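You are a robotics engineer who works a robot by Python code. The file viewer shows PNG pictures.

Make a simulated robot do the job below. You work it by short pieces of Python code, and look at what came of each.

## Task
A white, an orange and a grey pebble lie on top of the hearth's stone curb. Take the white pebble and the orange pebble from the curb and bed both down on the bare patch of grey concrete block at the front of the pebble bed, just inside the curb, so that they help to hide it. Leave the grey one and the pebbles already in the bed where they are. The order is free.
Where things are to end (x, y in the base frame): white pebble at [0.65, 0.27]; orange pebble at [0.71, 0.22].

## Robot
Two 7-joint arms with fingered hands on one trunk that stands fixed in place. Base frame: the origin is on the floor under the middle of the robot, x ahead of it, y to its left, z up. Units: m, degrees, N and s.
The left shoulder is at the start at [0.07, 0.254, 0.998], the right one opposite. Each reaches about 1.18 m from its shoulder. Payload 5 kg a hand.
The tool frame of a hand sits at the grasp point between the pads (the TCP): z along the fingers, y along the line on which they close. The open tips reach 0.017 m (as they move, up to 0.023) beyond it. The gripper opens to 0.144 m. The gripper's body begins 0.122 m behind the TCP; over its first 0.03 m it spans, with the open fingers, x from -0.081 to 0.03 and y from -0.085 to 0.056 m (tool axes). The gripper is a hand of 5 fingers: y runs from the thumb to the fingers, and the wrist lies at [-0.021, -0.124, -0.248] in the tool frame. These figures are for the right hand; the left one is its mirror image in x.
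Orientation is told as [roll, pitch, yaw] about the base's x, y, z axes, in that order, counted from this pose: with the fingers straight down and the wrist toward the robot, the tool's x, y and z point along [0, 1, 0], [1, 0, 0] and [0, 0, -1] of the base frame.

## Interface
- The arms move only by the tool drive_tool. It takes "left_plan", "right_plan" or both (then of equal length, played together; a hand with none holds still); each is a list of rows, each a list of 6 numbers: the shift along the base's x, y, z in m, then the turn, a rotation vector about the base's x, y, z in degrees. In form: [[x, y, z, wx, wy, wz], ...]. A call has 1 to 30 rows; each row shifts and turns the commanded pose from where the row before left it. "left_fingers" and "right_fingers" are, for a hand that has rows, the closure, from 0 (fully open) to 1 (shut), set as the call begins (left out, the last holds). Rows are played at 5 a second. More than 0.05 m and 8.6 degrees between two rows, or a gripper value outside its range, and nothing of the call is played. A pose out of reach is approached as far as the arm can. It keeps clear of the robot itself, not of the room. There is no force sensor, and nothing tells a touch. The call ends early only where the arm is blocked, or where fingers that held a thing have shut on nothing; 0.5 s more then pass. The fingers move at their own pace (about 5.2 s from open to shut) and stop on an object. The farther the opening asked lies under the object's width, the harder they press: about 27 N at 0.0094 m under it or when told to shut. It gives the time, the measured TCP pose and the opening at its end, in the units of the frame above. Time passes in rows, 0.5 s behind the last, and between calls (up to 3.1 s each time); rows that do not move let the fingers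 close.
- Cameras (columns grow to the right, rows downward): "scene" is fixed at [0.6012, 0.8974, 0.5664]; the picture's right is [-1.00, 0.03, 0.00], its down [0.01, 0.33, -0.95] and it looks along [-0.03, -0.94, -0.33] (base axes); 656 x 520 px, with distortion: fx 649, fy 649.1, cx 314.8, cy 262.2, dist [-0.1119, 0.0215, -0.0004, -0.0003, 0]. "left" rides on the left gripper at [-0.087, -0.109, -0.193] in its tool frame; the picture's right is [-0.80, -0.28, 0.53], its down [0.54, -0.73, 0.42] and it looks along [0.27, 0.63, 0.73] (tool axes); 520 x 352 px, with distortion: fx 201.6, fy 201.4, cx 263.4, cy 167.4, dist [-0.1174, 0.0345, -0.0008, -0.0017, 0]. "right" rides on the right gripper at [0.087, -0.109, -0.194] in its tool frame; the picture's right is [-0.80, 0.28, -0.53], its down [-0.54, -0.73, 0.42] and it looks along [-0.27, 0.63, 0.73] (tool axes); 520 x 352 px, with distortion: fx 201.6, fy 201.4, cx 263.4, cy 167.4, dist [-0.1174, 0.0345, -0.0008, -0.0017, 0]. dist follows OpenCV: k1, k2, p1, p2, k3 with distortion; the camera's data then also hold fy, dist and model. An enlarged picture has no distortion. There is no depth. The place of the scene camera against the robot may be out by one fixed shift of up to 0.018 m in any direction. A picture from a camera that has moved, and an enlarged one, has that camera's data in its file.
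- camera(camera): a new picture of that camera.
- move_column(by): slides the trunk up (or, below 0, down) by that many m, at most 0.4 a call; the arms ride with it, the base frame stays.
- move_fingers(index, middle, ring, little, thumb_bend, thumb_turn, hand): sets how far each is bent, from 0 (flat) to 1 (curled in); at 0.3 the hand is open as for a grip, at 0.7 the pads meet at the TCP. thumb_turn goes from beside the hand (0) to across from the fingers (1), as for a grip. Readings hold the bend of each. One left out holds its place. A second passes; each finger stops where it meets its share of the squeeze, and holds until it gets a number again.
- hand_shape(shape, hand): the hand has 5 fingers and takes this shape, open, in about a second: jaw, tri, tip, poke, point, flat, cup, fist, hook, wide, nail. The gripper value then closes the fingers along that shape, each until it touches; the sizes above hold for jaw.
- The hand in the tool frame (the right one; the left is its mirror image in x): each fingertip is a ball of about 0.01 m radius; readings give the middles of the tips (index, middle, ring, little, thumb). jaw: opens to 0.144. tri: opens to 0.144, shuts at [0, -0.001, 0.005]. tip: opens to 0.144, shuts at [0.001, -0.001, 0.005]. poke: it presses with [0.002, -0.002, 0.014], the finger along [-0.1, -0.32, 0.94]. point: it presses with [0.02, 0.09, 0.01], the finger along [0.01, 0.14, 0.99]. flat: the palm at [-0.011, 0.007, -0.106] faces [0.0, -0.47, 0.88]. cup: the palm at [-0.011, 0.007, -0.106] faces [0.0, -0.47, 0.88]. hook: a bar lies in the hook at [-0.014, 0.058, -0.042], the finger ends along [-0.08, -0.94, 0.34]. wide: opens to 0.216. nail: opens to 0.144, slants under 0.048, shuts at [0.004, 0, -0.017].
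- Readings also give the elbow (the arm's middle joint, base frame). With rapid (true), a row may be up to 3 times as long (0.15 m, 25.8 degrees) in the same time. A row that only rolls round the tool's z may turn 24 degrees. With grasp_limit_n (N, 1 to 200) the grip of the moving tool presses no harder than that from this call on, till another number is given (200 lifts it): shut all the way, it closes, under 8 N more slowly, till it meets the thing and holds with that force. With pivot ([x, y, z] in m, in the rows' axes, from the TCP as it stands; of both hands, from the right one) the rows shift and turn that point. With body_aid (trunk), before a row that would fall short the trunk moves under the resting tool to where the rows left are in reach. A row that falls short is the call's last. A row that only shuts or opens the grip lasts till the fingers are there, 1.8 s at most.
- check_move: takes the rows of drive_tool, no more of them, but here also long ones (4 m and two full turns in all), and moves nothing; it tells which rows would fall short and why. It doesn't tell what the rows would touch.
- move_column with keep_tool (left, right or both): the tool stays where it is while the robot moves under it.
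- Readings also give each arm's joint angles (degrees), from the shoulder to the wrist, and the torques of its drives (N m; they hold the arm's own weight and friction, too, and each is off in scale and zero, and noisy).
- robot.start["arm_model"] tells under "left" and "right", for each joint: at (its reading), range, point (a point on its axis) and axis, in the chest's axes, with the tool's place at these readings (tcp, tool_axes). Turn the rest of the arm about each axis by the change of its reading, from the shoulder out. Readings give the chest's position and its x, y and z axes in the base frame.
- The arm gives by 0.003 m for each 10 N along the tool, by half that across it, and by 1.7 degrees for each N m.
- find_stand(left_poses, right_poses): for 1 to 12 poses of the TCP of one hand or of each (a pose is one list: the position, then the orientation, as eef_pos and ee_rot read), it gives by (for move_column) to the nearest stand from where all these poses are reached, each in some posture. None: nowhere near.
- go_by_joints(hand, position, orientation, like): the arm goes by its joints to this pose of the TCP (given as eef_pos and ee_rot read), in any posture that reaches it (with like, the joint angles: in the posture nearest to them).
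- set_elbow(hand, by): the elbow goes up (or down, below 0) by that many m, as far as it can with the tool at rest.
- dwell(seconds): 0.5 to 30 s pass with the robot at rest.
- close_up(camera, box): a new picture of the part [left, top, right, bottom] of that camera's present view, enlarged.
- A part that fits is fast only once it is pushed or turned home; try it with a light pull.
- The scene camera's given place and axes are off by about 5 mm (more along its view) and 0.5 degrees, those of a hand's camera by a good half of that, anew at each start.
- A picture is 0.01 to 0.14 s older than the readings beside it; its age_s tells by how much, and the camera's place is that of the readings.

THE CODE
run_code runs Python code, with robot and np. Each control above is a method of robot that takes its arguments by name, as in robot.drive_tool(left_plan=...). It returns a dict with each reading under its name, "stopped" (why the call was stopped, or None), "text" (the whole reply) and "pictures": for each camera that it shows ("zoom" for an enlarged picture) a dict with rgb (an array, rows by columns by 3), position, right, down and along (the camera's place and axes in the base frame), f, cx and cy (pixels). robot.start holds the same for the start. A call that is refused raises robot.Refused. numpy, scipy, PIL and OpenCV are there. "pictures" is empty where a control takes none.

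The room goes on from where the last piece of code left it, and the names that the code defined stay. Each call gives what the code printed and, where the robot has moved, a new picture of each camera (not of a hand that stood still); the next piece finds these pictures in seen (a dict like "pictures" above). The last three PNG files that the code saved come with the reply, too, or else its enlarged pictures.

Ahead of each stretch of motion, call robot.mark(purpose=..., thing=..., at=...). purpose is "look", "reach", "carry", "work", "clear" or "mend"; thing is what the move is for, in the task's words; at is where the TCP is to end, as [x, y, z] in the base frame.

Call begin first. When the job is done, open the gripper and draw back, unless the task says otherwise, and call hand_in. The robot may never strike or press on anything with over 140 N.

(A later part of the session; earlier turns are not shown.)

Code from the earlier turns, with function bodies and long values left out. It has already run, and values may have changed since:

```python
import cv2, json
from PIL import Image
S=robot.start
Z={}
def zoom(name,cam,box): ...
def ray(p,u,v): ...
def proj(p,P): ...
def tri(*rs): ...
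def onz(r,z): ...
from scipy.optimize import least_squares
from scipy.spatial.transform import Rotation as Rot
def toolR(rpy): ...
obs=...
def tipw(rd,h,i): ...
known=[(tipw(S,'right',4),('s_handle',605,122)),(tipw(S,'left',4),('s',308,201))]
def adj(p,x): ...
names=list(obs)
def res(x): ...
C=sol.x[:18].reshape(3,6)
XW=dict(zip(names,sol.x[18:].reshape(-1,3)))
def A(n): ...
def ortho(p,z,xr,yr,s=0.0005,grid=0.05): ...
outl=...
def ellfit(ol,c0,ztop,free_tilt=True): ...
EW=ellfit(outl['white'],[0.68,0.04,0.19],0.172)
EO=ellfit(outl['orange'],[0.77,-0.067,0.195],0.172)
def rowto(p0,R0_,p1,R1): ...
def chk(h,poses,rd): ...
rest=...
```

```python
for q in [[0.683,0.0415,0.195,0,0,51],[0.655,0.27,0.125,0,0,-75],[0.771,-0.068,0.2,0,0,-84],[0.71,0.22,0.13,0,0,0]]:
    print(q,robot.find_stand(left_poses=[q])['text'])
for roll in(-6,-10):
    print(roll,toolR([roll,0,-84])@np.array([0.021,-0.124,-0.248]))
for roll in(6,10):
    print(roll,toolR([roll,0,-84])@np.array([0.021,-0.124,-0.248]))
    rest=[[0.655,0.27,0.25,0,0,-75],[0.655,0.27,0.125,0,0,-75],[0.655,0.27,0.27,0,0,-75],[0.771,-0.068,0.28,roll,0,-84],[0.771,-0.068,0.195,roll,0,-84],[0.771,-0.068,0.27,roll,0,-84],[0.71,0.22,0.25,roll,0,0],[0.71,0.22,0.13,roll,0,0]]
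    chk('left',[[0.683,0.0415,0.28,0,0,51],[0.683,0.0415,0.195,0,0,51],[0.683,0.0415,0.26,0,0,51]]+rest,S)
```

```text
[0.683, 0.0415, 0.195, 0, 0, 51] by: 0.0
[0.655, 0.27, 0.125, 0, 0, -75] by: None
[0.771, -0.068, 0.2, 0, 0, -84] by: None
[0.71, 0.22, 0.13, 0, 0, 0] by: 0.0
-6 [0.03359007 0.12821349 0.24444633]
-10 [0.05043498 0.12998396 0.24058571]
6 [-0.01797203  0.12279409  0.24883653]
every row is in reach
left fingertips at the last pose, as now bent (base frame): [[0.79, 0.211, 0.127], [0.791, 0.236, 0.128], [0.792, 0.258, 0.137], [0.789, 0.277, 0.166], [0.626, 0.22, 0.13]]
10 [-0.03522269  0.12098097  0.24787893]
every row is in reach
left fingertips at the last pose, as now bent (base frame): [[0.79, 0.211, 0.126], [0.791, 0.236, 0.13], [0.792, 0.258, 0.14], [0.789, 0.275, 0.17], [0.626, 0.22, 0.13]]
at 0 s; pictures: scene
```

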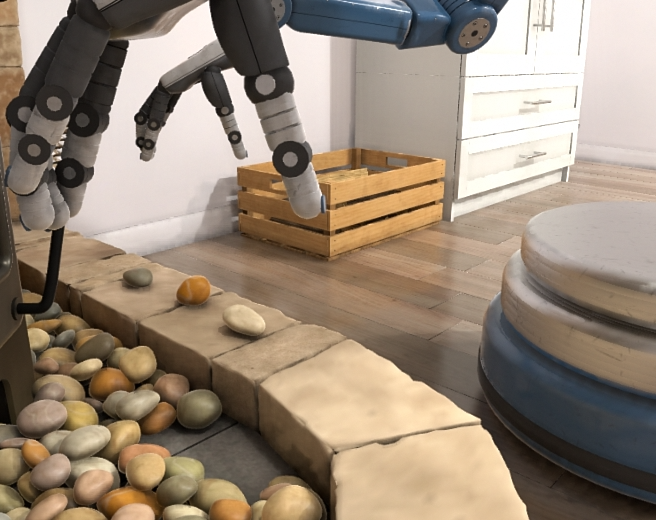

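```python
AM=S['arm_model']
def fk(h,q,rd=S):
    m=AM[h];T=np.eye(4);pts=[]
    for i in range(7):
        a=np.array(m['axis'][i]);p=np.array(m['point'][i]);Rm=Rot.from_rotvec(a/np.linalg.norm(a)*np.radians(q[i]-m['at'][i])).as_matrix()
        pts.append(T[:3,:3]@p+T[:3,3])
        Ti=np.eye(4);Ti[:3,:3]=Rm;Ti[:3,3]=p-Rm@p;T=T@Ti
    Cx=np.array(rd['chest axes']).T;c=np.array(rd['chest position'])
    return c+Cx@(T[:3,:3]@np.array(m['tcp'])+T[:3,3]),Cx@T[:3,:3]@np.array(m['tool_axes']).T,[c+Cx@p for p in pts]
def ik(h,pose,q0,rd=S):
    Rt=toolR(pose[3:]);rg=np.array(AM[h]['range'])
    def f(q):
        p,Rm,_=fk(h,q,rd);return np.r_[(p-pose[:3])*1000,Rot.from_matrix(Rm@Rt.T).as_rotvec(degrees=True)*3,(q-q0)*0.02]
    s=least_squares(f,q0,bounds=(rg[:,0],rg[:,1]));return s.x,np.linalg.norm(s.fun[:3])
q=np.array(S['left_joint angles']);cur=np.r_[S['left_eef_pos'],S['left_ee_rot']]
for P in [[0.683,0.0415,0.28,0,0,51],[0.683,0.0415,0.195,0,0,51],[0.683,0.0415,0.26,0,0,51]]+rest:
    for t in np.linspace(0,1,9)[1:]: q,e=ik('left',cur+(np.array(P)-cur)*t,q)
    cur=np.array(P,float);pts=fk('left',q)[2];print(P,q.round(0),round(e,1),'elbow',pts[3].round(2),'wrist',pts[5].round(2))
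```

```text
[0.683, 0.0415, 0.28, 0, 0, 51] [ 14.  -8. -28.  74. -37. -85.  82.] 0.0 elbow [0.21 0.17 0.56] wrist [ 0.59 -0.04  0.53]
[0.683, 0.0415, 0.195, 0, 0, 51] [ 16.  -9. -28.  60. -38. -75.  90.] 0.0 elbow [0.23 0.16 0.57] wrist [ 0.59 -0.04  0.44]
[0.683, 0.0415, 0.26, 0, 0, 51] [ 14.  -8. -28.  71. -37. -82.  84.] 0.0 elbow [0.21 0.17 0.56] wrist [ 0.59 -0.04  0.51]
[0.655, 0.27, 0.25, 0, 0, -75] [ 28.  39. -51.  71.  87. -51. -71.] 0.0 elbow [0.27 0.53 0.67] wrist [0.64 0.4  0.5 ]
[0.655, 0.27, 0.125, 0, 0, -75] [ 28.  26. -48.  44.  93. -49. -93.] 0.0 elbow [0.3  0.43 0.63] wrist [0.64 0.4  0.37]
[0.655, 0.27, 0.27, 0, 0, -75] [ 28.  40. -50.  74.  86. -52. -69.] 0.0 elbow [0.27 0.54 0.68] wrist [0.64 0.4  0.52]
[0.771, -0.068, 0.28, 10, 0, -84] [ 42.   8. -60.  52.  69. -46. -64.] 0.0 elbow [0.4  0.29 0.66] wrist [0.74 0.05 0.53]
[0.771, -0.068, 0.195, 10, 0, -84] [ 42.  -2. -55.  28.  78. -40. -86.] 0.0 elbow [0.4  0.21 0.67] wrist [0.74 0.05 0.44]
[0.771, -0.068, 0.27, 10, 0, -84] [ 42.   7. -59.  50.  69. -45. -66.] 0.0 elbow [0.4  0.28 0.66] wrist [0.74 0.05 0.52]
[0.71, 0.22, 0.25, 10, 0, 0] [ 10.  14. -25.  83.  -8. -57.  27.] 0.0 elbow [0.18 0.35 0.55] wrist [0.59 0.2  0.5 ]
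[0.71, 0.22, 0.13, 10, 0, 0] [ 13.   9. -26.  62. -15. -41.  33.] 0.0 elbow [0.21 0.31 0.55] wrist [0.59 0.2  0.38]
at 0 s; pictures: none, as the robot has not moved
```

```python
from scipy.interpolate import BSpline
def brief(r):
    for k in('t','stopped','left_eef_pos','left_ee_rot','left_finger_gap','left_bend','left_fingertips','left_joint angles','left_joint torques','chest position'): print(k,r.get(k))
def path(ctrl,vmax=0.04,wmax=7.0,nmin=3):
    ctrl=np.array(ctrl,float);k=min(3,len(ctrl)-1);n=len(ctrl)
    kn=np.r_[[0]*k,np.linspace(0,1,n-k+1),[1]*k]
    P=BSpline(kn,ctrl,k)(np.linspace(0,1,600))
    d=np.diff(P,axis=0);c=np.maximum(np.linalg.norm(d[:,:3],axis=1)/vmax,np.linalg.norm(d[:,3:],axis=1)/wmax)
    s=np.r_[0,np.cumsum(c)];N=max(nmin,int(np.ceil(s[-1]+2.5)))
    i=np.arange(N)+0.5;v=np.minimum(1,np.minimum(i,N-i)/2.5);u=np.r_[0,np.cumsum(v)]/v.sum()*s[-1]
    return np.stack([np.interp(u,s,P[:,j]) for j in range(6)],1)
def rows_of(Q): return [[float(a) for a in rowto(Q[i,:3],toolR(Q[i,3:]),Q[i+1,:3],toolR(Q[i+1,3:]))] for i in range(len(Q)-1)]
cmd=np.r_[S['left_eef_pos'],S['left_ee_rot']].astype(float)
def go(wps,fingers=None,vmax=0.04,wmax=7.0,nmin=3,**kw):
    global cmd,last
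    Q=path([cmd]+list(wps),vmax,wmax,nmin);rows=rows_of(Q)
    if fingers is not None: kw['left_fingers']=fingers
    last=robot.drive_tool(left_plan=rows,**kw);cmd=Q[-1].copy();print(len(rows),'rows');brief(last);return last
robot.mark(purpose='reach',thing='white pebble',at=[0.683,0.041,0.2])
r=robot.hand_shape(shape='tri',hand='left');brief(r)
r=go([[0.675,0.10,0.37,0,0,42],[0.683,0.041,0.275,0,0,51]],fingers=0.4)
```

```text
t 0.9
stopped None
left_eef_pos [0.6855, 0.4708, 0.4661]
left_ee_rot [-0.2, 0.0, 0.1]
left_finger_gap 0.1422
left_bend [0.31, 0.3, 0.94, 0.92, 0.31, 0.97]
left_fingertips [[-0.0114, 0.0805, 0.0055], [0.0123, 0.0814, 0.0059], [0.0359, -0.0095, -0.0764], [0.0527, -0.0129, -0.0796], [-0.0004, -0.0829, 0.0029]]
left_joint angles [5.3, 44.0, -6.6, 104.0, 35.5, -64.8, 16.0]
left_joint torques [25.21, 21.28, 15.79, 14.53, -0.39, 2.1, -0.2]
chest position [0.0046, 0.0011, 0.9983]
15 rows
t 5.2
stopped None
left_eef_pos [0.6841, 0.0411, 0.2773]
left_ee_rot [0.4, -0.1, 50.7]
left_finger_gap 0.0864
left_bend [0.46, 0.46, 0.95, 0.96, 0.46, 0.99]
left_fingertips [[-0.0117, 0.0531, 0.0062], [0.0126, 0.0531, 0.0061], [0.0358, -0.0098, -0.0799], [0.0509, -0.0123, -0.0879], [-0.0009, -0.0545, 0.005]]
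left_joint angles [19.6, -0.1, -41.8, 74.7, -24.4, -90.2, 90.8]
left_joint torques [30.3, -11.0, 3.74, 17.97, -2.24, -0.34, -0.18]
chest position [0.0043, -0.0008, 0.9979]
at 5 s; pictures: scene, left
```

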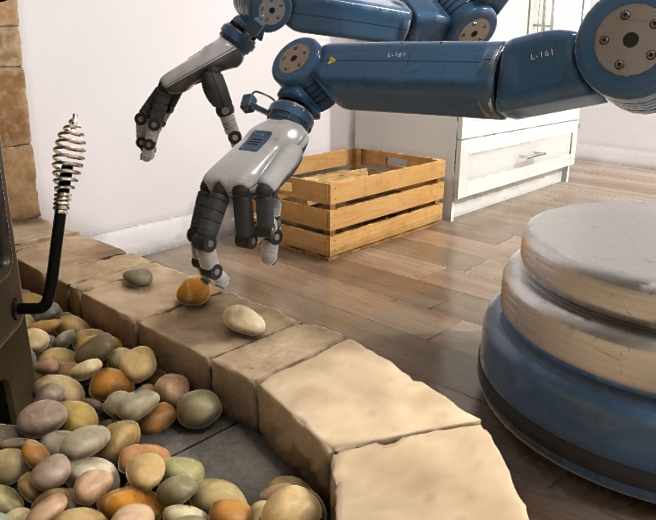

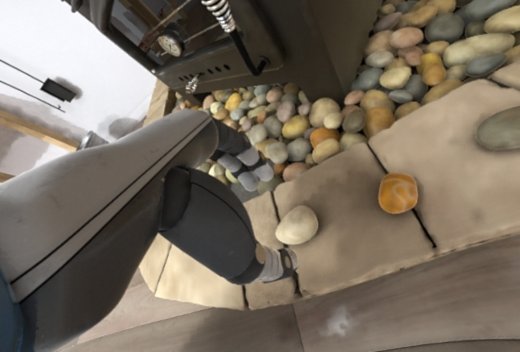

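```python
RD1=last
Z['l1']=seen['left'];Z['s1']=seen['scene']
zoom('l1_w','left',[235,185,345,265])
zoom('l1_o','left',[345,130,455,255])
zoom('s1_h','scene',[150,180,330,345])
print(proj(Z['l1_w'],EW[:3]),proj(Z['l1_o'],EO[:3]),proj(Z['l1_o'],XW['j4in']),proj(Z['l1_o'],XW['j4out']))
print([proj(A('s1_h'),tipw(RD1,'left',i)) for i in(0,1,4)])
print([proj(Z['l1'],tipw(RD1,'left',i)) for i in(0,1,4)],proj(Z['l1_w'],tipw(RD1,'left',4)))
```

```text
l1_w {'position': array([ 0.6836, -0.0995,  0.4694]), 'right': array([ 0.4351, -0.7214, -0.5388]), 'down': array([-0.8806, -0.2166, -0.4212]), 'along': array([ 0.1872,  0.6578, -0.7296]), 'f': 838.2, 'cx': 142.2, 'cy': -73.8, 'age_s': 0.087, 'rgb': (353, 520, 3)}
l1_o {'position': array([ 0.6836, -0.0995,  0.4694]), 'right': array([ 0.4351, -0.7214, -0.5388]), 'down': array([-0.8806, -0.2166, -0.4212]), 'along': array([ 0.1872,  0.6578, -0.7296]), 'f': 513.3, 'cx': -118.3, 'cy': 104.3, 'age_s': 0.087, 'rgb': (353, 520, 3)}
s1_h {'position': array([0.6012, 0.8974, 0.5664]), 'right': array([-0.9994,  0.0333,  0.    ]), 'down': array([ 0.0108,  0.3254, -0.9455]), 'along': array([-0.0315, -0.945 , -0.3256]), 'f': 2030.5, 'cx': 564.3, 'cy': 259.2, 'age_s': 0.089, 'rgb': (521, 656, 3)}
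[[277.04170054 172.36713817]] [[234.26737865 173.07190523]] [[150.4241623  39.9685905]] [[370.65246155 340.98843389]]
[array([[226.8803725 , 302.99460938]]), array([[267.19969759, 314.31692996]]), array([[412.80157191, 244.13321374]])]
[array([[263.29791542, 173.24029522]]), array([[249.00899421, 182.72869817]]), array([[283.8910236 , 256.05887005]])] [[229.86842607 304.6815103 ]]
at 5 s; pictures: l1_w.png, l1_o.png, s1_h.png
```

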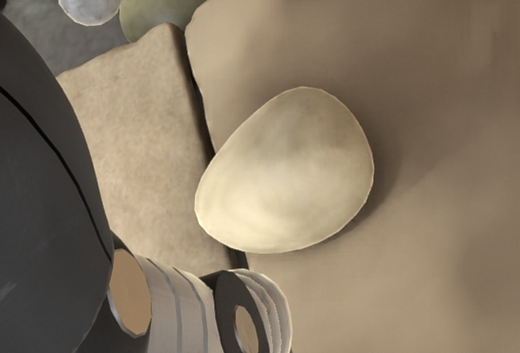

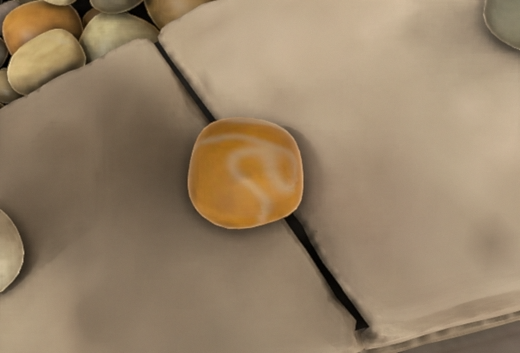

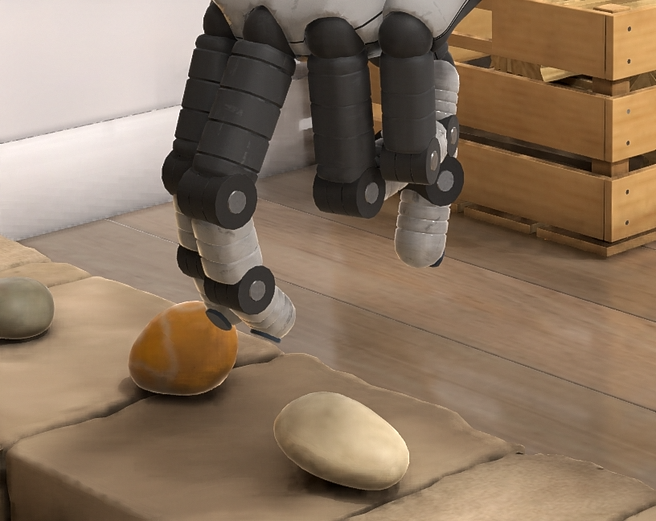

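```python
def adj(p,x):
    q=dict(p);B=np.stack([p['right'],p['down'],p['along']],1)
    q['position']=np.array(p['position'])+B@x[:3];B2=B@Rot.from_rotvec(x[3:6]).as_matrix()
    q['right'],q['down'],q['along']=B2.T
    return q
obs['j4in'].append(('l1_o',157,41));obs['j4out'].append(('l1_o',362,327));obs['orange'].append(('l1_o',246,173));obs['j3in'].append(('l1_w',183,27));obs['yel'].append(('l1_o',46,61))
obs['crack']=[('s_p1',249,43),('l_p2',444,212)]
obs['white']=[('s_w',452,331),('l1_w',286,172)]
obs['hb'].append(('l1',263,64))
known+=[(tipw(RD1,'left',4),('s1_h',419,244)),(tipw(RD1,'left',1),('s1_h',273,317))]
def ba():
    global C,XW,names
    names=list(obs)
    X0=np.array([tri(*[ray(Z[n],u,v) for n,u,v in obs[k]])[0] for k in names])
    sol=least_squares(res,np.r_[np.zeros(18),X0.ravel()],loss='soft_l1')
    C=sol.x[:18].reshape(3,6);print(C.round(4),sol.cost)
    XW=dict(zip(names,sol.x[18:].reshape(-1,3)))
    for k in XW: print(k,*tri(*[ray(A(n),u,v) for n,u,v in obs[k]]))
ba()
outl['white'].append(('l1_w',[(195,207),(199,182),(215,155),(240,126),(270,100),(300,87),(325,92),(350,113),(368,142),(374,170),(368,197),(350,222),(322,241),(290,251),(255,253),(225,246),(204,229)]))
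outl['orange'].append(('l1_o',[(188,182),(191,157),(199,134),(212,122),(235,117),(262,119),(284,127),(297,144),(303,170),(302,197),(292,213),(270,223),(240,229),(215,225),(197,210)]))
EW=ellfit(outl['white'],[0.68,0.04,0.19],0.171)
EO=ellfit(outl['orange'],[0.77,-0.067,0.195],0.171)
def intool(rd,P): return (np.array(P)-rd['left_eef_pos'])@toolR(rd['left_ee_rot'])
def on_toolx(rd,r,x):
    o,d=r;o2=intool(rd,o);d2=d@toolR(rd['left_ee_rot']);return (o2+d2*(x-o2[0])/d2[0]).round(4)
for nm,u,v,x in(('ringPIP',371,193,0.049),('littlePIP',432,161,0.072),('midPIP',236,203,0.024),('midDIP',257,290,0.023),('thIP',445,180,0.011),('thMCP',452,135,0.012)): print(nm,on_toolx(RD1,ray(A('s1_h'),u,v),x))
```

```text
[[-0.0071  0.0011  0.0023  0.0082 -0.0035  0.0014]
 [-0.0032 -0.001   0.0013  0.0033 -0.0052  0.0008]
 [-0.0011 -0.0008  0.0021  0.0015  0.0005  0.0002]] 18.757130151565907
j4in [ 0.8492 -0.0014  0.1711] [0.0012, 0.0004, 0.0019, 0.0012]
j3in [0.7217 0.1273 0.1732] [0.0006, 0.0007, 0.0004]
j2in [0.6557 0.1944 0.1741] [0.0001, 0.0001]
speck [0.6665 0.1574 0.1761] [0.0001, 0.0001]
corner [0.5723 0.3377 0.1745] [0.0003, 0.0003]
green [0.7367 0.1639 0.1213] [0.0002, 0.0002]
or2 [0.6762 0.3792 0.1304] [0.0005, 0.0005]
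yel [0.8345 0.0747 0.1419] [0.0014, 0.002, 0.0007, 0.0015]
yel2 [0.7732 0.3147 0.1354] [0.0001, 0.0001]
big [0.6152 0.3887 0.1423] [0.0008, 0.0008]
gr3 [0.8119 0.1807 0.1375] [0.0004, 0.0004]
orange [ 0.7724 -0.066   0.1977] [0.0005, 0.0015, 0.0012]
grey [ 0.8809 -0.1518  0.1894] [0.0001, 0.0001]
j4out [ 0.7267 -0.1209  0.1717] [0.0017, 0.0045, 0.0036]
hb [0.933  0.2    0.2791] [0.0008, 0.0009, 0.0006]
crack [0.686  0.1667 0.1023] [0.0004, 0.0004]
white [0.6843 0.044  0.1933] [0.0003, 0.0003]
c [0.6844 0.0438 0.1933] size [0.0718 0.0495 0.0377] ang [-36.3  -8.6  21.6] cost 40.4
c [ 0.7725 -0.0656  0.1966] size [0.0439 0.0566 0.0467] ang [-83.8   2.2 -20.7] cost 44.9
ringPIP [ 0.049   0.0276 -0.0477]
littlePIP [ 0.072   0.0152 -0.0623]
midPIP [ 0.024   0.0793 -0.0515]
midDIP [ 0.023   0.0697 -0.0119]
thIP [ 0.011  -0.0622 -0.0261]
thMCP [ 0.012  -0.0668 -0.0466]
at 5 s; pictures: none, as the robot has not moved
```

```python
robot.mark(purpose='reach',thing='white pebble',at=[0.684,0.0437,0.194])
r=go([[0.684,0.0437,0.194,0,0,53]],vmax=0.025)
r=robot.drive_tool(left_plan=[[0]*6]*2,left_fingers=1.0,grasp_limit_n=12);brief(r);last=r
zoom('s2_h','scene',[185,250,305,355]);zoom('l2_w','left',[215,160,335,270])
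```

```text
6 rows
t 6.8
stopped None
left_eef_pos [0.6838, 0.0434, 0.1982]
left_ee_rot [0.4, 0.0, 52.9]
left_finger_gap 0.0864
left_bend [0.46, 0.46, 0.95, 0.96, 0.46, 0.99]
left_fingertips [[-0.0117, 0.0531, 0.0062], [0.0126, 0.0531, 0.0061], [0.0358, -0.0098, -0.0799], [0.0509, -0.0123, -0.0879], [-0.0009, -0.0545, 0.005]]
left_joint angles [22.0, -1.4, -45.3, 60.4, -22.7, -82.2, 100.0]
left_joint torques [31.87, -11.54, 3.57, 17.15, -2.23, -0.58, -0.1]
chest position [0.0043, -0.0009, 0.9979]
t 10.4
stopped None
left_eef_pos [0.6842, 0.0432, 0.1981]
left_ee_rot [0.4, 0.0, 52.9]
left_finger_gap 0.0001
left_bend [0.71, 0.71, 0.97, 0.98, 0.7, 1.0]
left_fingertips [[-0.0117, 0.0052, 0.0053], [0.0117, 0.0049, 0.0044], [0.0354, -0.0096, -0.0836], [0.0514, -0.0107, -0.0917], [-0.0004, -0.0078, 0.0039]]
left_joint angles [22.0, -1.5, -45.3, 60.4, -22.7, -82.2, 100.0]
left_joint torques [31.25, -11.26, 3.52, 16.49, -2.18, -0.64, -0.22]
chest position [0.0043, -0.0009, 0.9979]
s2_h {'position': array([0.6012, 0.8974, 0.5664]), 'right': array([-0.9994,  0.0333,  0.    ]), 'down': array([ 0.0108,  0.3254, -0.9455]), 'along': array([-0.0315, -0.945 , -0.3256]), 'f': 3196.9, 'cx': 673.8, 'cy': 60.4, 'age_s': 0.089, 'rgb': (521, 656, 3)}
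l2_w {'position': array([ 0.6882, -0.0965,  0.3892]), 'right': array([ 0.4634, -0.7037, -0.5385]), 'down': array([-0.8716, -0.2522, -0.4203]), 'along': array([ 0.16  ,  0.6642, -0.7303]), 'f': 617.5, 'cx': 221.4, 'cy': 23.0, 'age_s': 0.087, 'rgb': (353, 520, 3)}
at 10 s; pictures: scene, left, s2_h.png, l2_w.png
```

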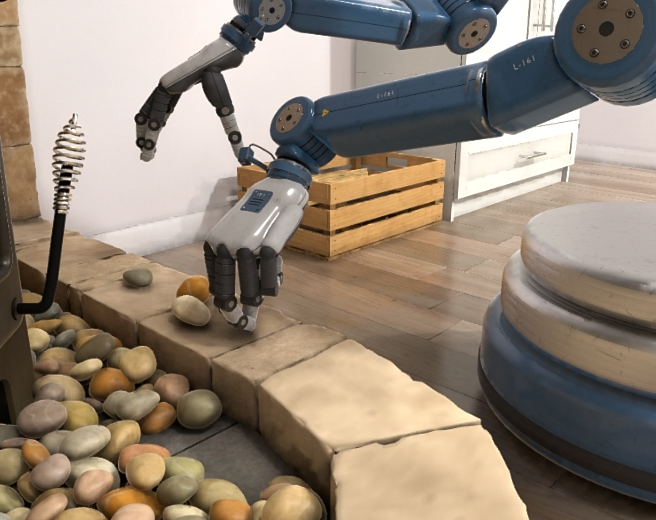

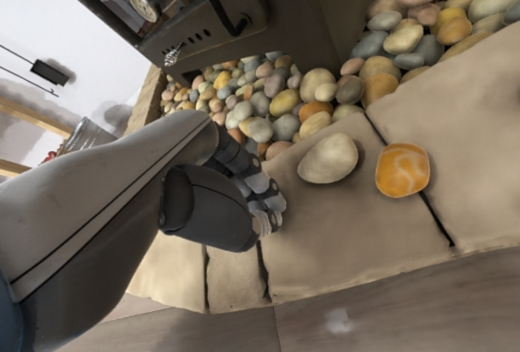

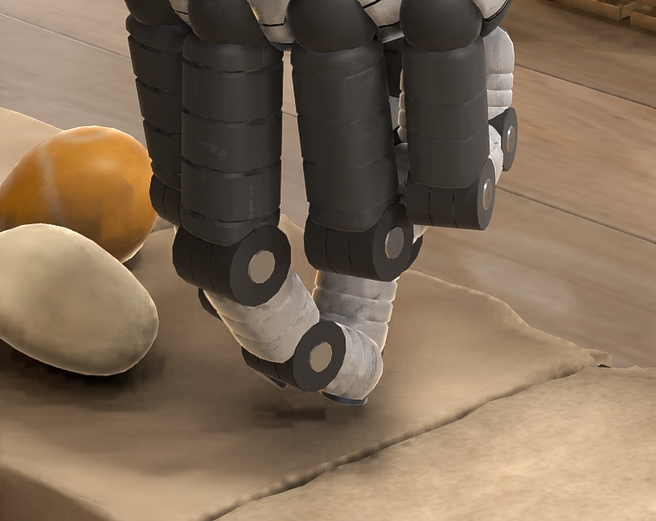

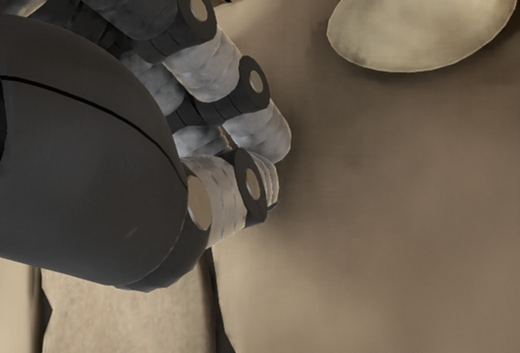

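```python
RD2=last;print(last['text'][:600])
Z['l2']=seen['left']
zoom('s2_w','scene',[140,260,250,345]);zoom('l2_p','left',[285,115,440,210]);zoom('r2_p','right',[0,135,140,225])
for n in('s2_w','l2_p','r2_p'):
    im=Image.fromarray(Z[n]['rgb']); im.resize((im.width*2,im.height*2),Image.LANCZOS).save(n+'.png')
print(proj(A('s2_w'),EO[:3])*2,proj(A('l2_p'),EO[:3])*2,proj(A('r2_p'),EO[:3])*2)
```

```text
t: 10.4
left_eef_pos: [0.6842, 0.0432, 0.1981]
left_ee_rot: [0.4, 0.0, 52.9]
left_finger_gap: 0.0001
left_shape: tri
left_bend: [0.71, 0.71, 0.97, 0.98, 0.7, 1.0]
left_fingertips: [[-0.0117, 0.0052, 0.0053], [0.0117, 0.0049, 0.0044], [0.0354, -0.0096, -0.0836], [0.0514, -0.0107, -0.0917], [-0.0004, -0.0078, 0.0039]]
left_joint angles: [22.0, -1.5, -45.3, 60.4, -22.7, -82.2, 100.0]
left_joint torques: [31.25, -11.26, 3.52, 16.49, -2.18, -0.64, -0.22]
left_elbow: [0.2685, 0.2167, 0.5735]
right_eef_pos: [0.787, -0.2452, 0.3872]
right_ee_rot: [0.0, 0.1, 0.2]
right_finger_gap: 0.1438
right_shape: j
s2_w {'position': array([0.6012, 0.8974, 0.5664]), 'right': array([-0.9994,  0.0333,  0.    ]), 'down': array([ 0.0108,  0.3254, -0.9455]), 'along': array([-0.0315, -0.945 , -0.3256]), 'f': 3811.0, 'cx': 1036.6, 'cy': 21.4, 'age_s': 0.089, 'rgb': (521, 656, 3)}
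l2_p {'position': array([ 0.6882, -0.0965,  0.3892]), 'right': array([ 0.4634, -0.7037, -0.5385]), 'down': array([-0.8716, -0.2522, -0.4203]), 'along': array([ 0.16  ,  0.6642, -0.7303]), 'f': 609.7, 'cx': -65.7, 'cy': 192.3, 'age_s': 0.087, 'rgb': (353, 520, 3)}
r2_p {'position': array([ 0.6788, -0.1574,  0.5833]), 'right': array([ 0.2857, -0.7955,  0.5344]), 'down': array([-0.726 , -0.5437, -0.4213]), 'along': array([ 0.6256, -0.2677, -0.7328]), 'f': 653.5, 'cx': 936.3, 'cy': 130.5, 'age_s': 0.092, 'rgb': (353, 520, 3)}
[[638.62028729 384.14473415]] [[751.73256381 392.89683254]] [[827.44858234 453.02029015]]
at 10 s; pictures: s2_w.png, l2_p.png, r2_p.png
```

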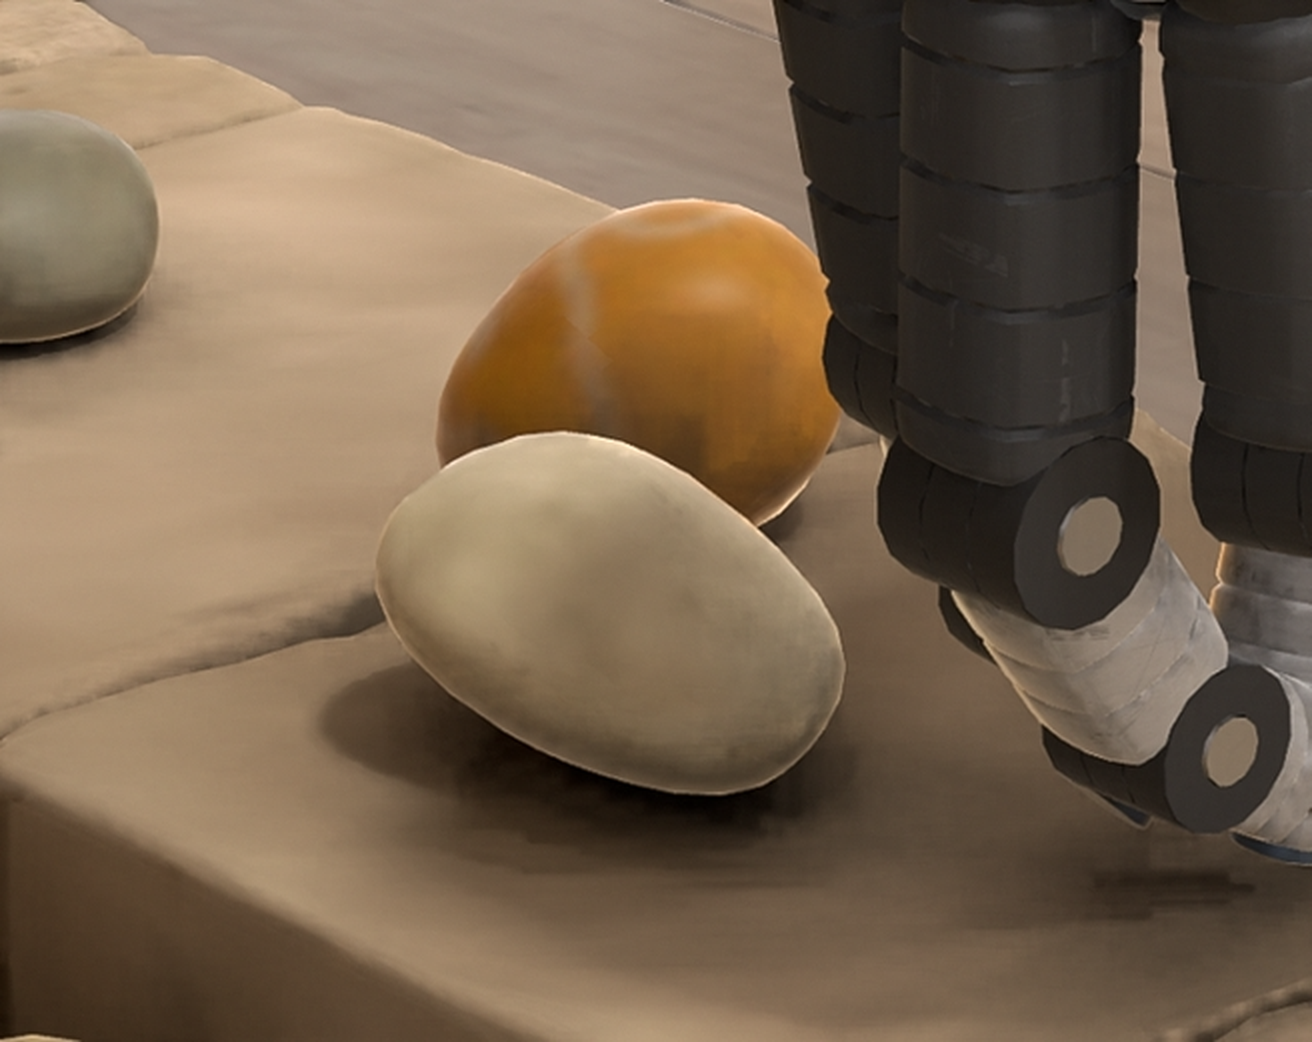

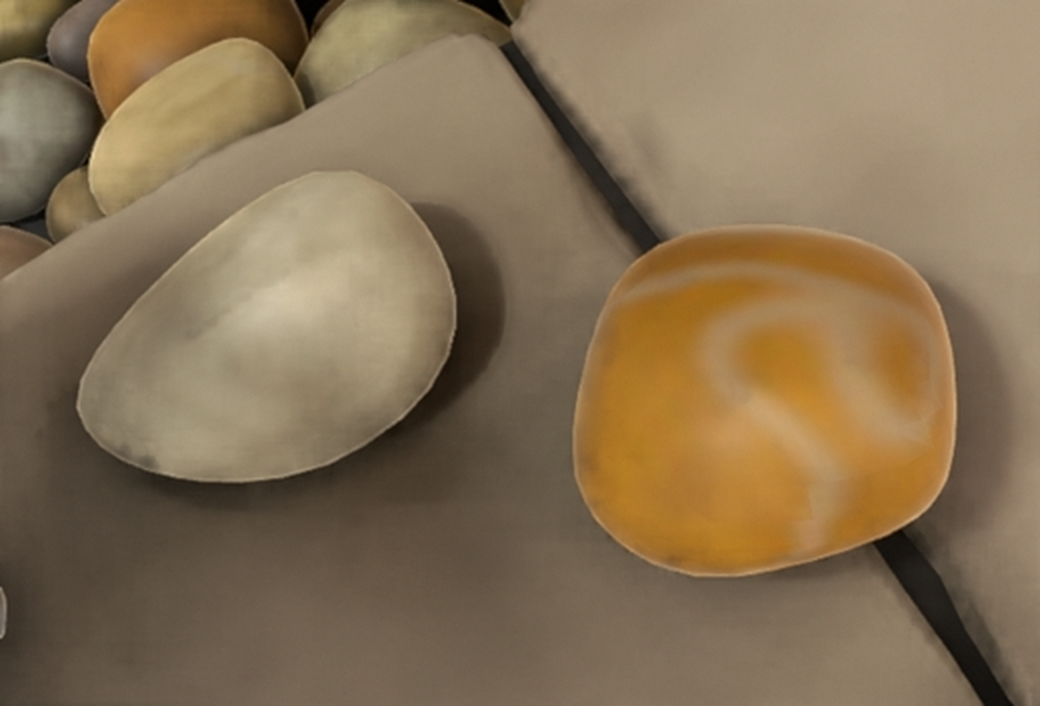

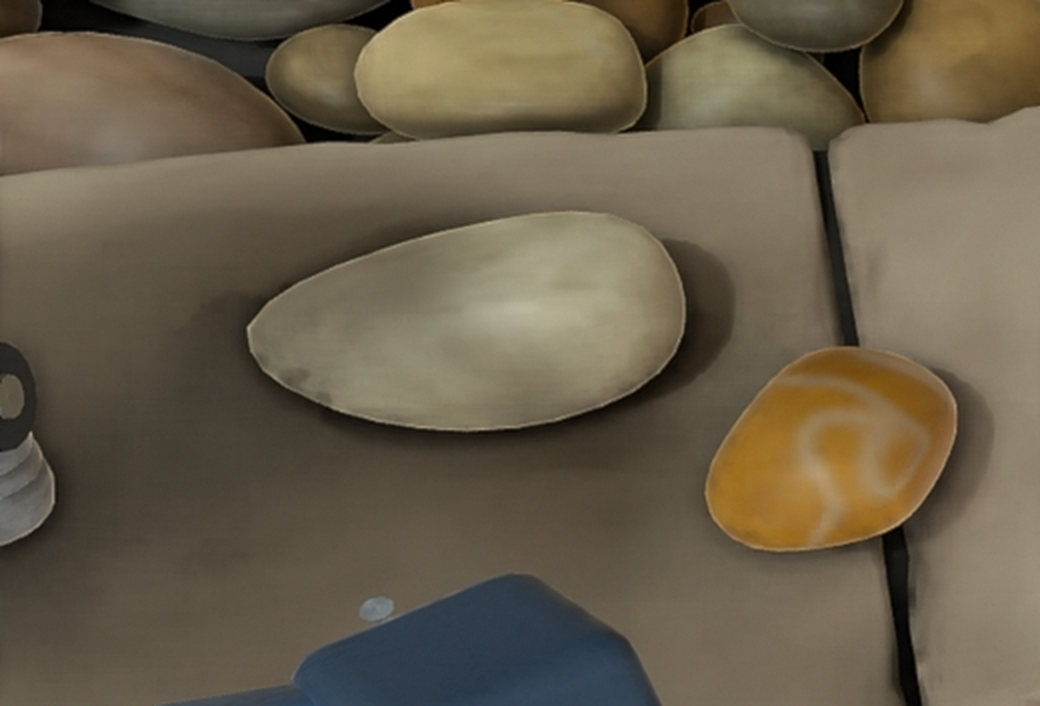

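```python
from scipy.interpolate import splprep,splev
h2=lambda L:[(u/2,v/2) for u,v in L]
outl['white2']=[('s2_w',h2([(376,575),(383,530),(405,497),(445,466),(500,441),(560,431),(620,441),(680,470),(740,515),(790,565),(828,615),(845,665),(835,715),(805,762),(765,787),(715,795),(650,788),(570,765),(490,722),(425,672),(388,622)])),
('l2_p',h2([(78,402),(85,372),(110,332),(160,275),(220,222),(280,185),(320,172),(355,172),(395,192),(430,235),(452,285),(456,325),(443,368),(410,412),(360,450),(300,473),(235,482),(170,477),(115,457),(88,432)])),
('r2_p',h2([(247,330),(270,300),(330,267),(410,240),(490,220),(560,211),(610,214),(650,232),(677,265),(686,305),(679,345),(655,379),(605,406),(540,424),(470,431),(400,425),(330,408),(280,383),(255,360)]))]
outl['orange']+=[('l2_p',h2([(573,440),(580,385),(597,320),(625,270),(665,241),(715,227),(770,224),(840,234),(900,257),(935,297),(952,355),(957,420),(950,475),(925,513),(875,542),(810,563),(740,576),(680,572),(630,550),(593,515),(577,478)])),
('r2_p',h2([(706,490),(712,463),(738,420),(775,376),(815,351),(850,347),(900,356),(938,378),(957,412),(952,450),(928,494),(897,526),(850,544),(790,551),(745,546),(717,525)]))]
EW2=ellfit(outl['white2'],[0.76,0.02,0.19],0.171);EO=ellfit(outl['orange'],[0.77,-0.067,0.195],0.171)
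def planes(n,pp,c):
    closed=n not in('r_white','l_edge');p=np.array(pp,float)
    if closed:p=np.r_[p,p[:1]]
    tck,_=splprep(p.T,s=len(p)*0.15,per=closed);t=np.linspace(0,1,40,endpoint=False) if closed else np.linspace(0.1,0.9,12)
    a=np.array(splev(t,tck)).T;b=a+np.array(splev(t,tck,der=1)).T*1e-3;N=[];H=[];q=A(n)
    for u,w in zip(a,b):
        o,d=ray(q,*u);_,e=ray(q,*w);nn=np.cross(d,e);nn/=np.linalg.norm(nn)
        if nn@(o-c)<0:nn=-nn
        N.append(nn);H.append(nn@o)
    return np.array(N),np.array(H)
EX=[(i,j,d-i-j) for d in(3,4) for i in range(d+1) for j in range(d+1-i)]
def hfun(x,N):
    L=np.linalg.norm(N,axis=1);n=N/L[:,None]
    M=np.array([[x[0],x[3],x[4]],[x[3],x[1],x[5]],[x[4],x[5],x[2]]])
    return L*(np.linalg.norm(n@M,axis=1)+np.stack([n[:,0]**i*n[:,1]**j*n[:,2]**k for i,j,k in EX],1)@x[6:6+len(EX)])
def surf(x,N):
    return np.stack([(hfun(x,N+1e-4*e)-hfun(x,N-1e-4*e))/2e-4 for e in np.eye(3)],1)
def shapefit(sets,zg):
    PL=[[planes(n,pp,c) for n,pp in ol] for ol,c in sets];ns=6+len(EX);nv=sum(map(len,PL))
    def f(x):
        r=[];k=0
        for i,pl in enumerate(PL):
            c=x[ns+4*i:ns+4*i+3];Rm=Rot.from_euler('z',x[ns+4*i+3]).as_matrix()
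            for N,H in pl:
                dv=x[ns+4*len(PL)+3*k:][:3];k+=1
                r+=list((hfun(x,N@Rm)+N@(c+dv)-H)/0.0005)+list(dv/0.0006)
            r.append((c[2]-hfun(x,np.array([[0,0,-1.]]))[0]-zg)/0.002)
        r+=list(x[6:ns]/0.002)+[x[ns+3]*1e3]
        return r
    x0=np.r_[0.025,0.025,0.02,np.zeros(ns-3),np.concatenate([np.r_[c,0] for _,c in sets]),np.zeros(3*nv)]
    s=least_squares(f,x0,x_scale=0.01);print('cost',s.cost,s.x[ns:ns+4*len(PL)].round(4));return s.x[:ns],s.x[ns:ns+4*len(PL)].reshape(-1,4)
SW,PW=shapefit([(outl['white2'],EW2[:3]),(outl['white'],EW[:3])],0.172)
SO,PO=shapefit([(outl['orange'],EO[:3])],0.172)
from scipy.spatial import ConvexHull
i=np.arange(4000)+0.5;ph=np.arccos(1-2*i/4000);th=np.pi*(1+5**.5)*i;NS=np.stack([np.cos(th)*np.sin(ph),np.sin(th)*np.sin(ph),np.cos(ph)],1)
def com(V):
    H=ConvexHull(V);m=V.mean(0);T=V[H.simplices]-m;vol=np.abs(np.linalg.det(T))/6;return m+(T.sum(1)/4*vol[:,None]).sum(0)/vol.sum(),vol.sum()
VW=surf(SW,NS)+PW[0,:3];VO=surf(SO,NS)+PO[0,:3]
for V in(VW,VO): print(com(V),V.min(0).round(4),V.max(0).round(4))
print('old com',Rot.from_euler('z',PW[1,3]).apply(com(VW)[0]-PW[0,:3])+PW[1,:3])
def slices(V,name):
    c=com(V)[0];im=np.full((700,700,3),255,np.uint8);s=0.00013
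    for z,col in zip(np.arange(0.18,0.215,0.005),[(0,0,255),(0,160,255),(0,180,0),(0,0,0),(220,160,0),(255,0,0),(255,0,255)]):
        H=ConvexHull(V);a=np.linspace(0,2*np.pi,180);D=np.stack([np.cos(a),np.sin(a),0*a],1);m=V[np.abs(V[:,2]-z)<0.002]
        if len(m)<3: continue
        o=np.r_[(m.min(0)+m.max(0))[:2]/2,z];E=H.equations;den=D@E[:,:3].T;t=np.where(den>1e-6,-(E[:,:3]@o+E[:,3])/np.maximum(den,1e-6),9).min(1);P=o+D*t[:,None]
        cv2.polylines(im,[np.stack([350-(P[:,1]-c[1])/s,350-(P[:,0]-c[0])/s],1).astype(np.int32)],True,col,1,cv2.LINE_AA)
    for k in range(-4,5):
        q=int(350+k*0.01/s);cv2.line(im,(q,0),(q,700),(210,210,210));cv2.line(im,(0,q),(700,q),(210,210,210))
    cv2.circle(im,(350,350),4,(0,0,0),-1);return im
Image.fromarray(np.hstack([slices(VW,'w'),slices(VO,'o')])).save('sl.png')
```

```text
c [0.7655 0.0057 0.193 ] size [0.0714 0.0483 0.038 ] ang [-43.9  -8.3  17.7] cost 62.6
c [ 0.7729 -0.0659  0.1962] size [0.044  0.0566 0.0465] ang [-85.2   2.3 -21.9] cost 80.6
cost 87.14381450973903 [0.7642 0.0063 0.192  0.     0.683  0.0439 0.1927 0.1141]
cost 78.5316117984557 [ 0.7729 -0.0655  0.1966 -0.    ]
(array([0.76555072, 0.00545965, 0.19265115]), np.float64(6.71960558546573e-05)) [ 0.7364 -0.0239  0.1727] [0.7969 0.0368 0.2138]
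(array([ 0.77294831, -0.06582065,  0.19745636]), np.float64(5.743486079698446e-05)) [ 0.7456 -0.0883  0.1754] [ 0.8006 -0.0439  0.2217]
old com [0.68446198 0.04319338 0.19334651]
at 10 s; pictures: sl.png
```

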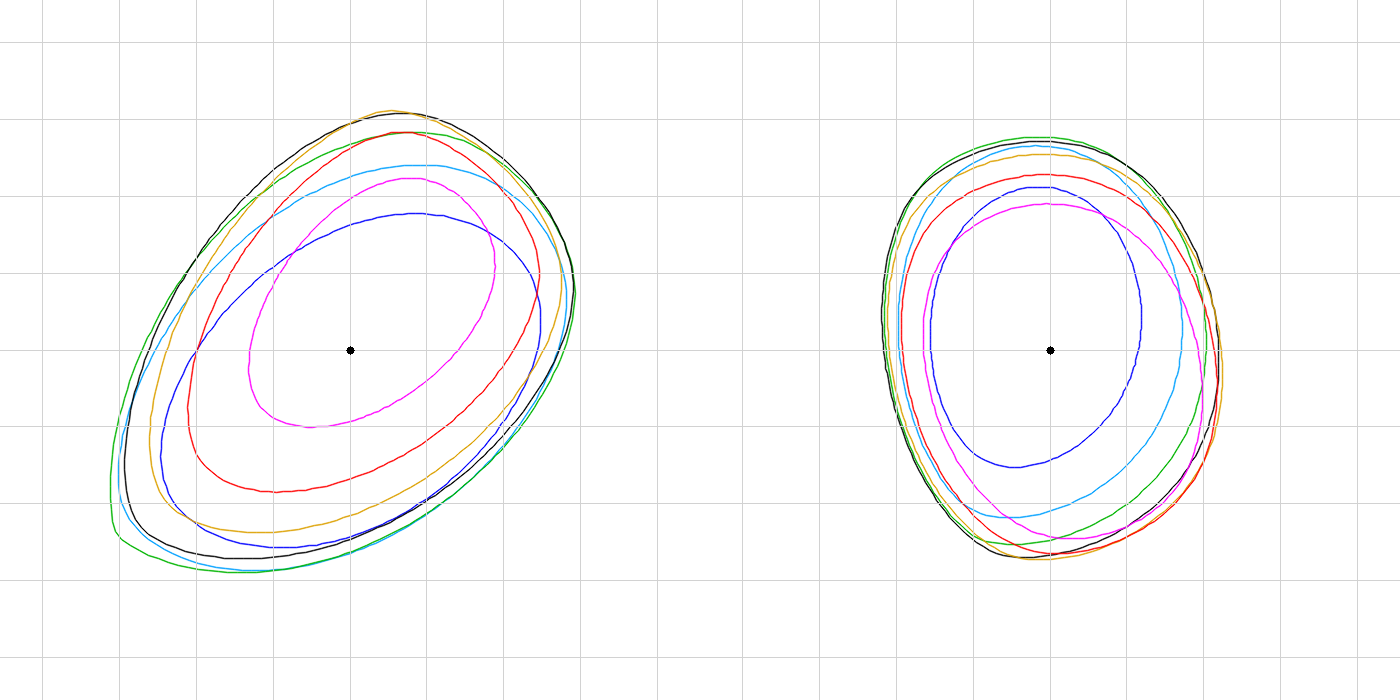

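```python
def contacts(Sx,c,yawp,tcp,rpy,r=0.01):
    Rp=Rot.from_euler('z',yawp).as_matrix();N=NS2;H=hfun(Sx,N@Rp)+N@c+r;Rt=toolR(rpy);out=[]
    for x,z,sg in((-0.0117,0.0055,1),(0.012,0.0055,1),(-0.0007,0.0045,-1)):
        o=np.array(tcp)+Rt@np.array([x,0,z]);d=Rt[:,1]*sg;den=N@d
        t=np.where(den>0.1,(H-N@o)/np.maximum(den,0.1),9);k=t.argmin();out.append((t[k],N[k]@Rt))
    return out
i=np.arange(30000)+0.5;ph=np.arccos(1-2*i/30000);th=np.pi*(1+5**.5)*i;NS2=np.stack([np.cos(th)*np.sin(ph),np.sin(th)*np.sin(ph),np.cos(ph)],1)
def show(o): return ' | '.join('y %.4f lat %5.1f below %5.1f'%(t,np.degrees(np.arcsin(n[0])),np.degrees(np.arcsin(n[2]))) for t,n in o)+'  gap %.4f'%((o[0][0]+o[1][0])/2+o[2][0]-0.0212)
print('failed',show(contacts(SW,PW[1,:3],PW[1,3],[0.684,0.0433,0.1982],[0.4,0,52.9])))
cw=com(VW)[0]
for yaw in(40,44,48):
  for s in(0,0.003,0.006):
    for z in(0.193,):
        p=np.r_[cw[:2],z]-toolR([0,0,yaw])[:,0]*s
        print(yaw,s,p.round(4),show(contacts(SW,PW[0,:3],0,p,[0,0,yaw])))
co=com(VO)[0]
for yaw in(-78,-84,-90):
  for s in(-0.002,0.001):
    for z in(0.196,0.2):
        p=np.r_[co[:2],z]+toolR([0,0,yaw])[:,0]*s
        print(yaw,s,p.round(4),show(contacts(SO,PO[0,:3],0,p,[8,0,yaw])))
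```

```text
failed y 0.0332 lat  -7.8 below   9.7 | y 0.0320 lat  12.7 below  -1.5 | y 0.0326 lat   3.6 below  -9.7  gap 0.0440
40 0 [0.7656 0.0055 0.193 ] y 0.0323 lat  -7.9 below  24.6 | y 0.0309 lat  13.3 below  13.0 | y 0.0332 lat  -1.4 below  -2.0  gap 0.0436
40 0.003 [0.7675 0.0032 0.193 ] y 0.0317 lat -10.5 below  24.8 | y 0.0315 lat  11.1 below  14.1 | y 0.0331 lat  -3.9 below  -0.8  gap 0.0435
40 0.006 [0.7694 0.0009 0.193 ] y 0.0310 lat -14.1 below  25.7 | y 0.0321 lat   8.9 below  15.2 | y 0.0328 lat  -6.8 below  -1.0  gap 0.0431
44 0 [0.7656 0.0055 0.193 ] y 0.0318 lat  -9.6 below  23.4 | y 0.0312 lat  11.7 below  11.8 | y 0.0332 lat   0.8 below  -1.7  gap 0.0435
44 0.003 [0.7676 0.0033 0.193 ] y 0.0312 lat -12.2 below  23.6 | y 0.0318 lat   9.4 below  13.0 | y 0.0332 lat  -2.1 below  -1.9  gap 0.0435
44 0.006 [0.7697 0.0011 0.193 ] y 0.0304 lat -15.1 below  25.4 | y 0.0322 lat   6.1 below  14.7 | y 0.0330 lat  -4.6 below  -0.7  gap 0.0431
48 0 [0.7656 0.0055 0.193 ] y 0.0314 lat -10.3 below  21.6 | y 0.0316 lat  10.0 below  10.7 | y 0.0334 lat   3.0 below  -1.3  gap 0.0437
48 0.003 [0.7678 0.0035 0.193 ] y 0.0307 lat -13.2 below  23.4 | y 0.0321 lat   6.6 below  12.4 | y 0.0334 lat  -0.6 below  -0.7  gap 0.0436
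48 0.006 [0.77   0.0014 0.193 ] y 0.0298 lat -16.8 below  24.2 | y 0.0324 lat   4.4 below  13.5 | y 0.0333 lat  -3.5 below  -0.9  gap 0.0432
-78 -0.002 [ 0.771  -0.0662  0.196 ] y 0.0280 lat -22.9 below  17.9 | y 0.0307 lat  10.0 below   8.4 | y 0.0313 lat  -2.6 below   3.7  gap 0.0395
-78 -0.002 [ 0.771  -0.0662  0.2   ] y 0.0294 lat -20.6 below  10.7 | y 0.0310 lat  12.7 below   0.6 | y 0.0314 lat  -1.6 below  -2.3  gap 0.0404
-78 0.001 [ 0.7739 -0.0656  0.196 ] y 0.0291 lat -19.1 below  17.6 | y 0.0300 lat  14.1 below   8.2 | y 0.0314 lat   0.3 below   4.4  gap 0.0397
-78 0.001 [ 0.7739 -0.0656  0.2   ] y 0.0303 lat -16.6 below  10.5 | y 0.0302 lat  16.8 below   0.4 | y 0.0314 lat   2.0 below  -2.5  gap 0.0405
-84 -0.002 [ 0.771 -0.066  0.196] y 0.0282 lat -22.1 below  19.4 | y 0.0303 lat  11.8 below   9.5 | y 0.0313 lat  -4.8 below   2.7  gap 0.0394
-84 -0.002 [ 0.771 -0.066  0.2  ] y 0.0297 lat -19.8 below  12.2 | y 0.0306 lat  13.9 below   3.0 | y 0.0313 lat  -3.9 below  -3.3  gap 0.0403
-84 0.001 [ 0.7739 -0.0657  0.196 ] y 0.0292 lat -17.3 below  18.7 | y 0.0295 lat  15.9 below   9.2 | y 0.0314 lat  -2.0 below   3.4  gap 0.0396
-84 0.001 [ 0.7739 -0.0657  0.2   ] y 0.0306 lat -14.8 below  11.5 | y 0.0298 lat  18.0 below   2.8 | y 0.0315 lat  -1.0 below  -2.7  gap 0.0404
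-90 -0.002 [ 0.7709 -0.0658  0.196 ] y 0.0285 lat -21.3 below  20.9 | y 0.0300 lat  13.6 below  10.5 | y 0.0314 lat  -6.9 below   3.2  gap 0.0395
-90 -0.002 [ 0.7709 -0.0658  0.2   ] y 0.0300 lat -19.1 below  13.6 | y 0.0304 lat  15.7 below   4.0 | y 0.0315 lat  -7.0 below  -3.5  gap 0.0405
-90 0.001 [ 0.7739 -0.0658  0.196 ] y 0.0294 lat -16.5 below  20.2 | y 0.0291 lat  17.7 below  10.3 | y 0.0317 lat  -4.0 below   3.8  gap 0.0397
-90 0.001 [ 0.7739 -0.0658  0.2   ] y 0.0308 lat -14.1 below  13.0 | y 0.0294 lat  19.8 below   3.8 | y 0.0317 lat  -3.3 below  -3.7  gap 0.0407
at 10 s; pictures: none, as the robot has not moved
```

```python
robot.mark(purpose='mend',thing='white pebble',at=[0.767,0.004,0.193])
r=go([[0.69,0.041,0.245,0,0,52],[0.745,0.015,0.255,0,0,48],[0.7668,0.0042,0.236,0,0,47]],fingers=0.46,vmax=0.011)
zoom('l3_w','left',[215,150,355,280]);zoom('s3_h','scene',[120,235,270,345])
print([proj(A('l3_w'),p) for p in (cw,tipw(last,'left',0),tipw(last,'left',1),tipw(last,'left',4))])
```

```text
14 rows
t 13.6
stopped None
left_eef_pos [0.7662, 0.0042, 0.2388]
left_ee_rot [0.5, 0.1, 46.9]
left_finger_gap 0.0775
left_bend [0.48, 0.49, 0.95, 0.96, 0.48, 1.0]
left_fingertips [[-0.0134, 0.0487, 0.0055], [0.0126, 0.0496, 0.0049], [0.0352, -0.0102, -0.0774], [0.0509, -0.0117, -0.0874], [-0.0001, -0.0509, 0.004]]
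left_joint angles [37.0, -2.5, -59.8, 49.3, -6.4, -79.1, 101.1]
left_joint torques [39.03, -10.89, 6.91, 14.73, -2.29, -0.6, -0.21]
chest position [0.0039, -0.0006, 0.9965]
l3_w {'position': array([ 0.7571, -0.1354,  0.4302]), 'right': array([ 0.385 , -0.7473, -0.5416]), 'down': array([-0.8946, -0.1582, -0.4178]), 'along': array([ 0.2266,  0.6454, -0.7295]), 'f': 516.5, 'cx': 199.3, 'cy': 45.6, 'age_s': 0.115, 'rgb': (353, 520, 3)}
s3_h {'position': array([0.6012, 0.8974, 0.5664]), 'right': array([-0.9994,  0.0333,  0.    ]), 'down': array([ 0.0108,  0.3254, -0.9455]), 'along': array([-0.0315, -0.945 , -0.3256]), 'f': 2795.9, 'cx': 849.0, 'cy': 139.1, 'age_s': 0.117, 'rgb': (521, 656, 3)}
[array([[260.34606975, 184.78544017]]), array([[213.70096322,  67.98496702]]), array([[172.4844233 ,  92.78800091]]), array([[260.17651438, 276.77819425]])]
at 14 s; pictures: scene, left, l3_w.png, s3_h.png
```

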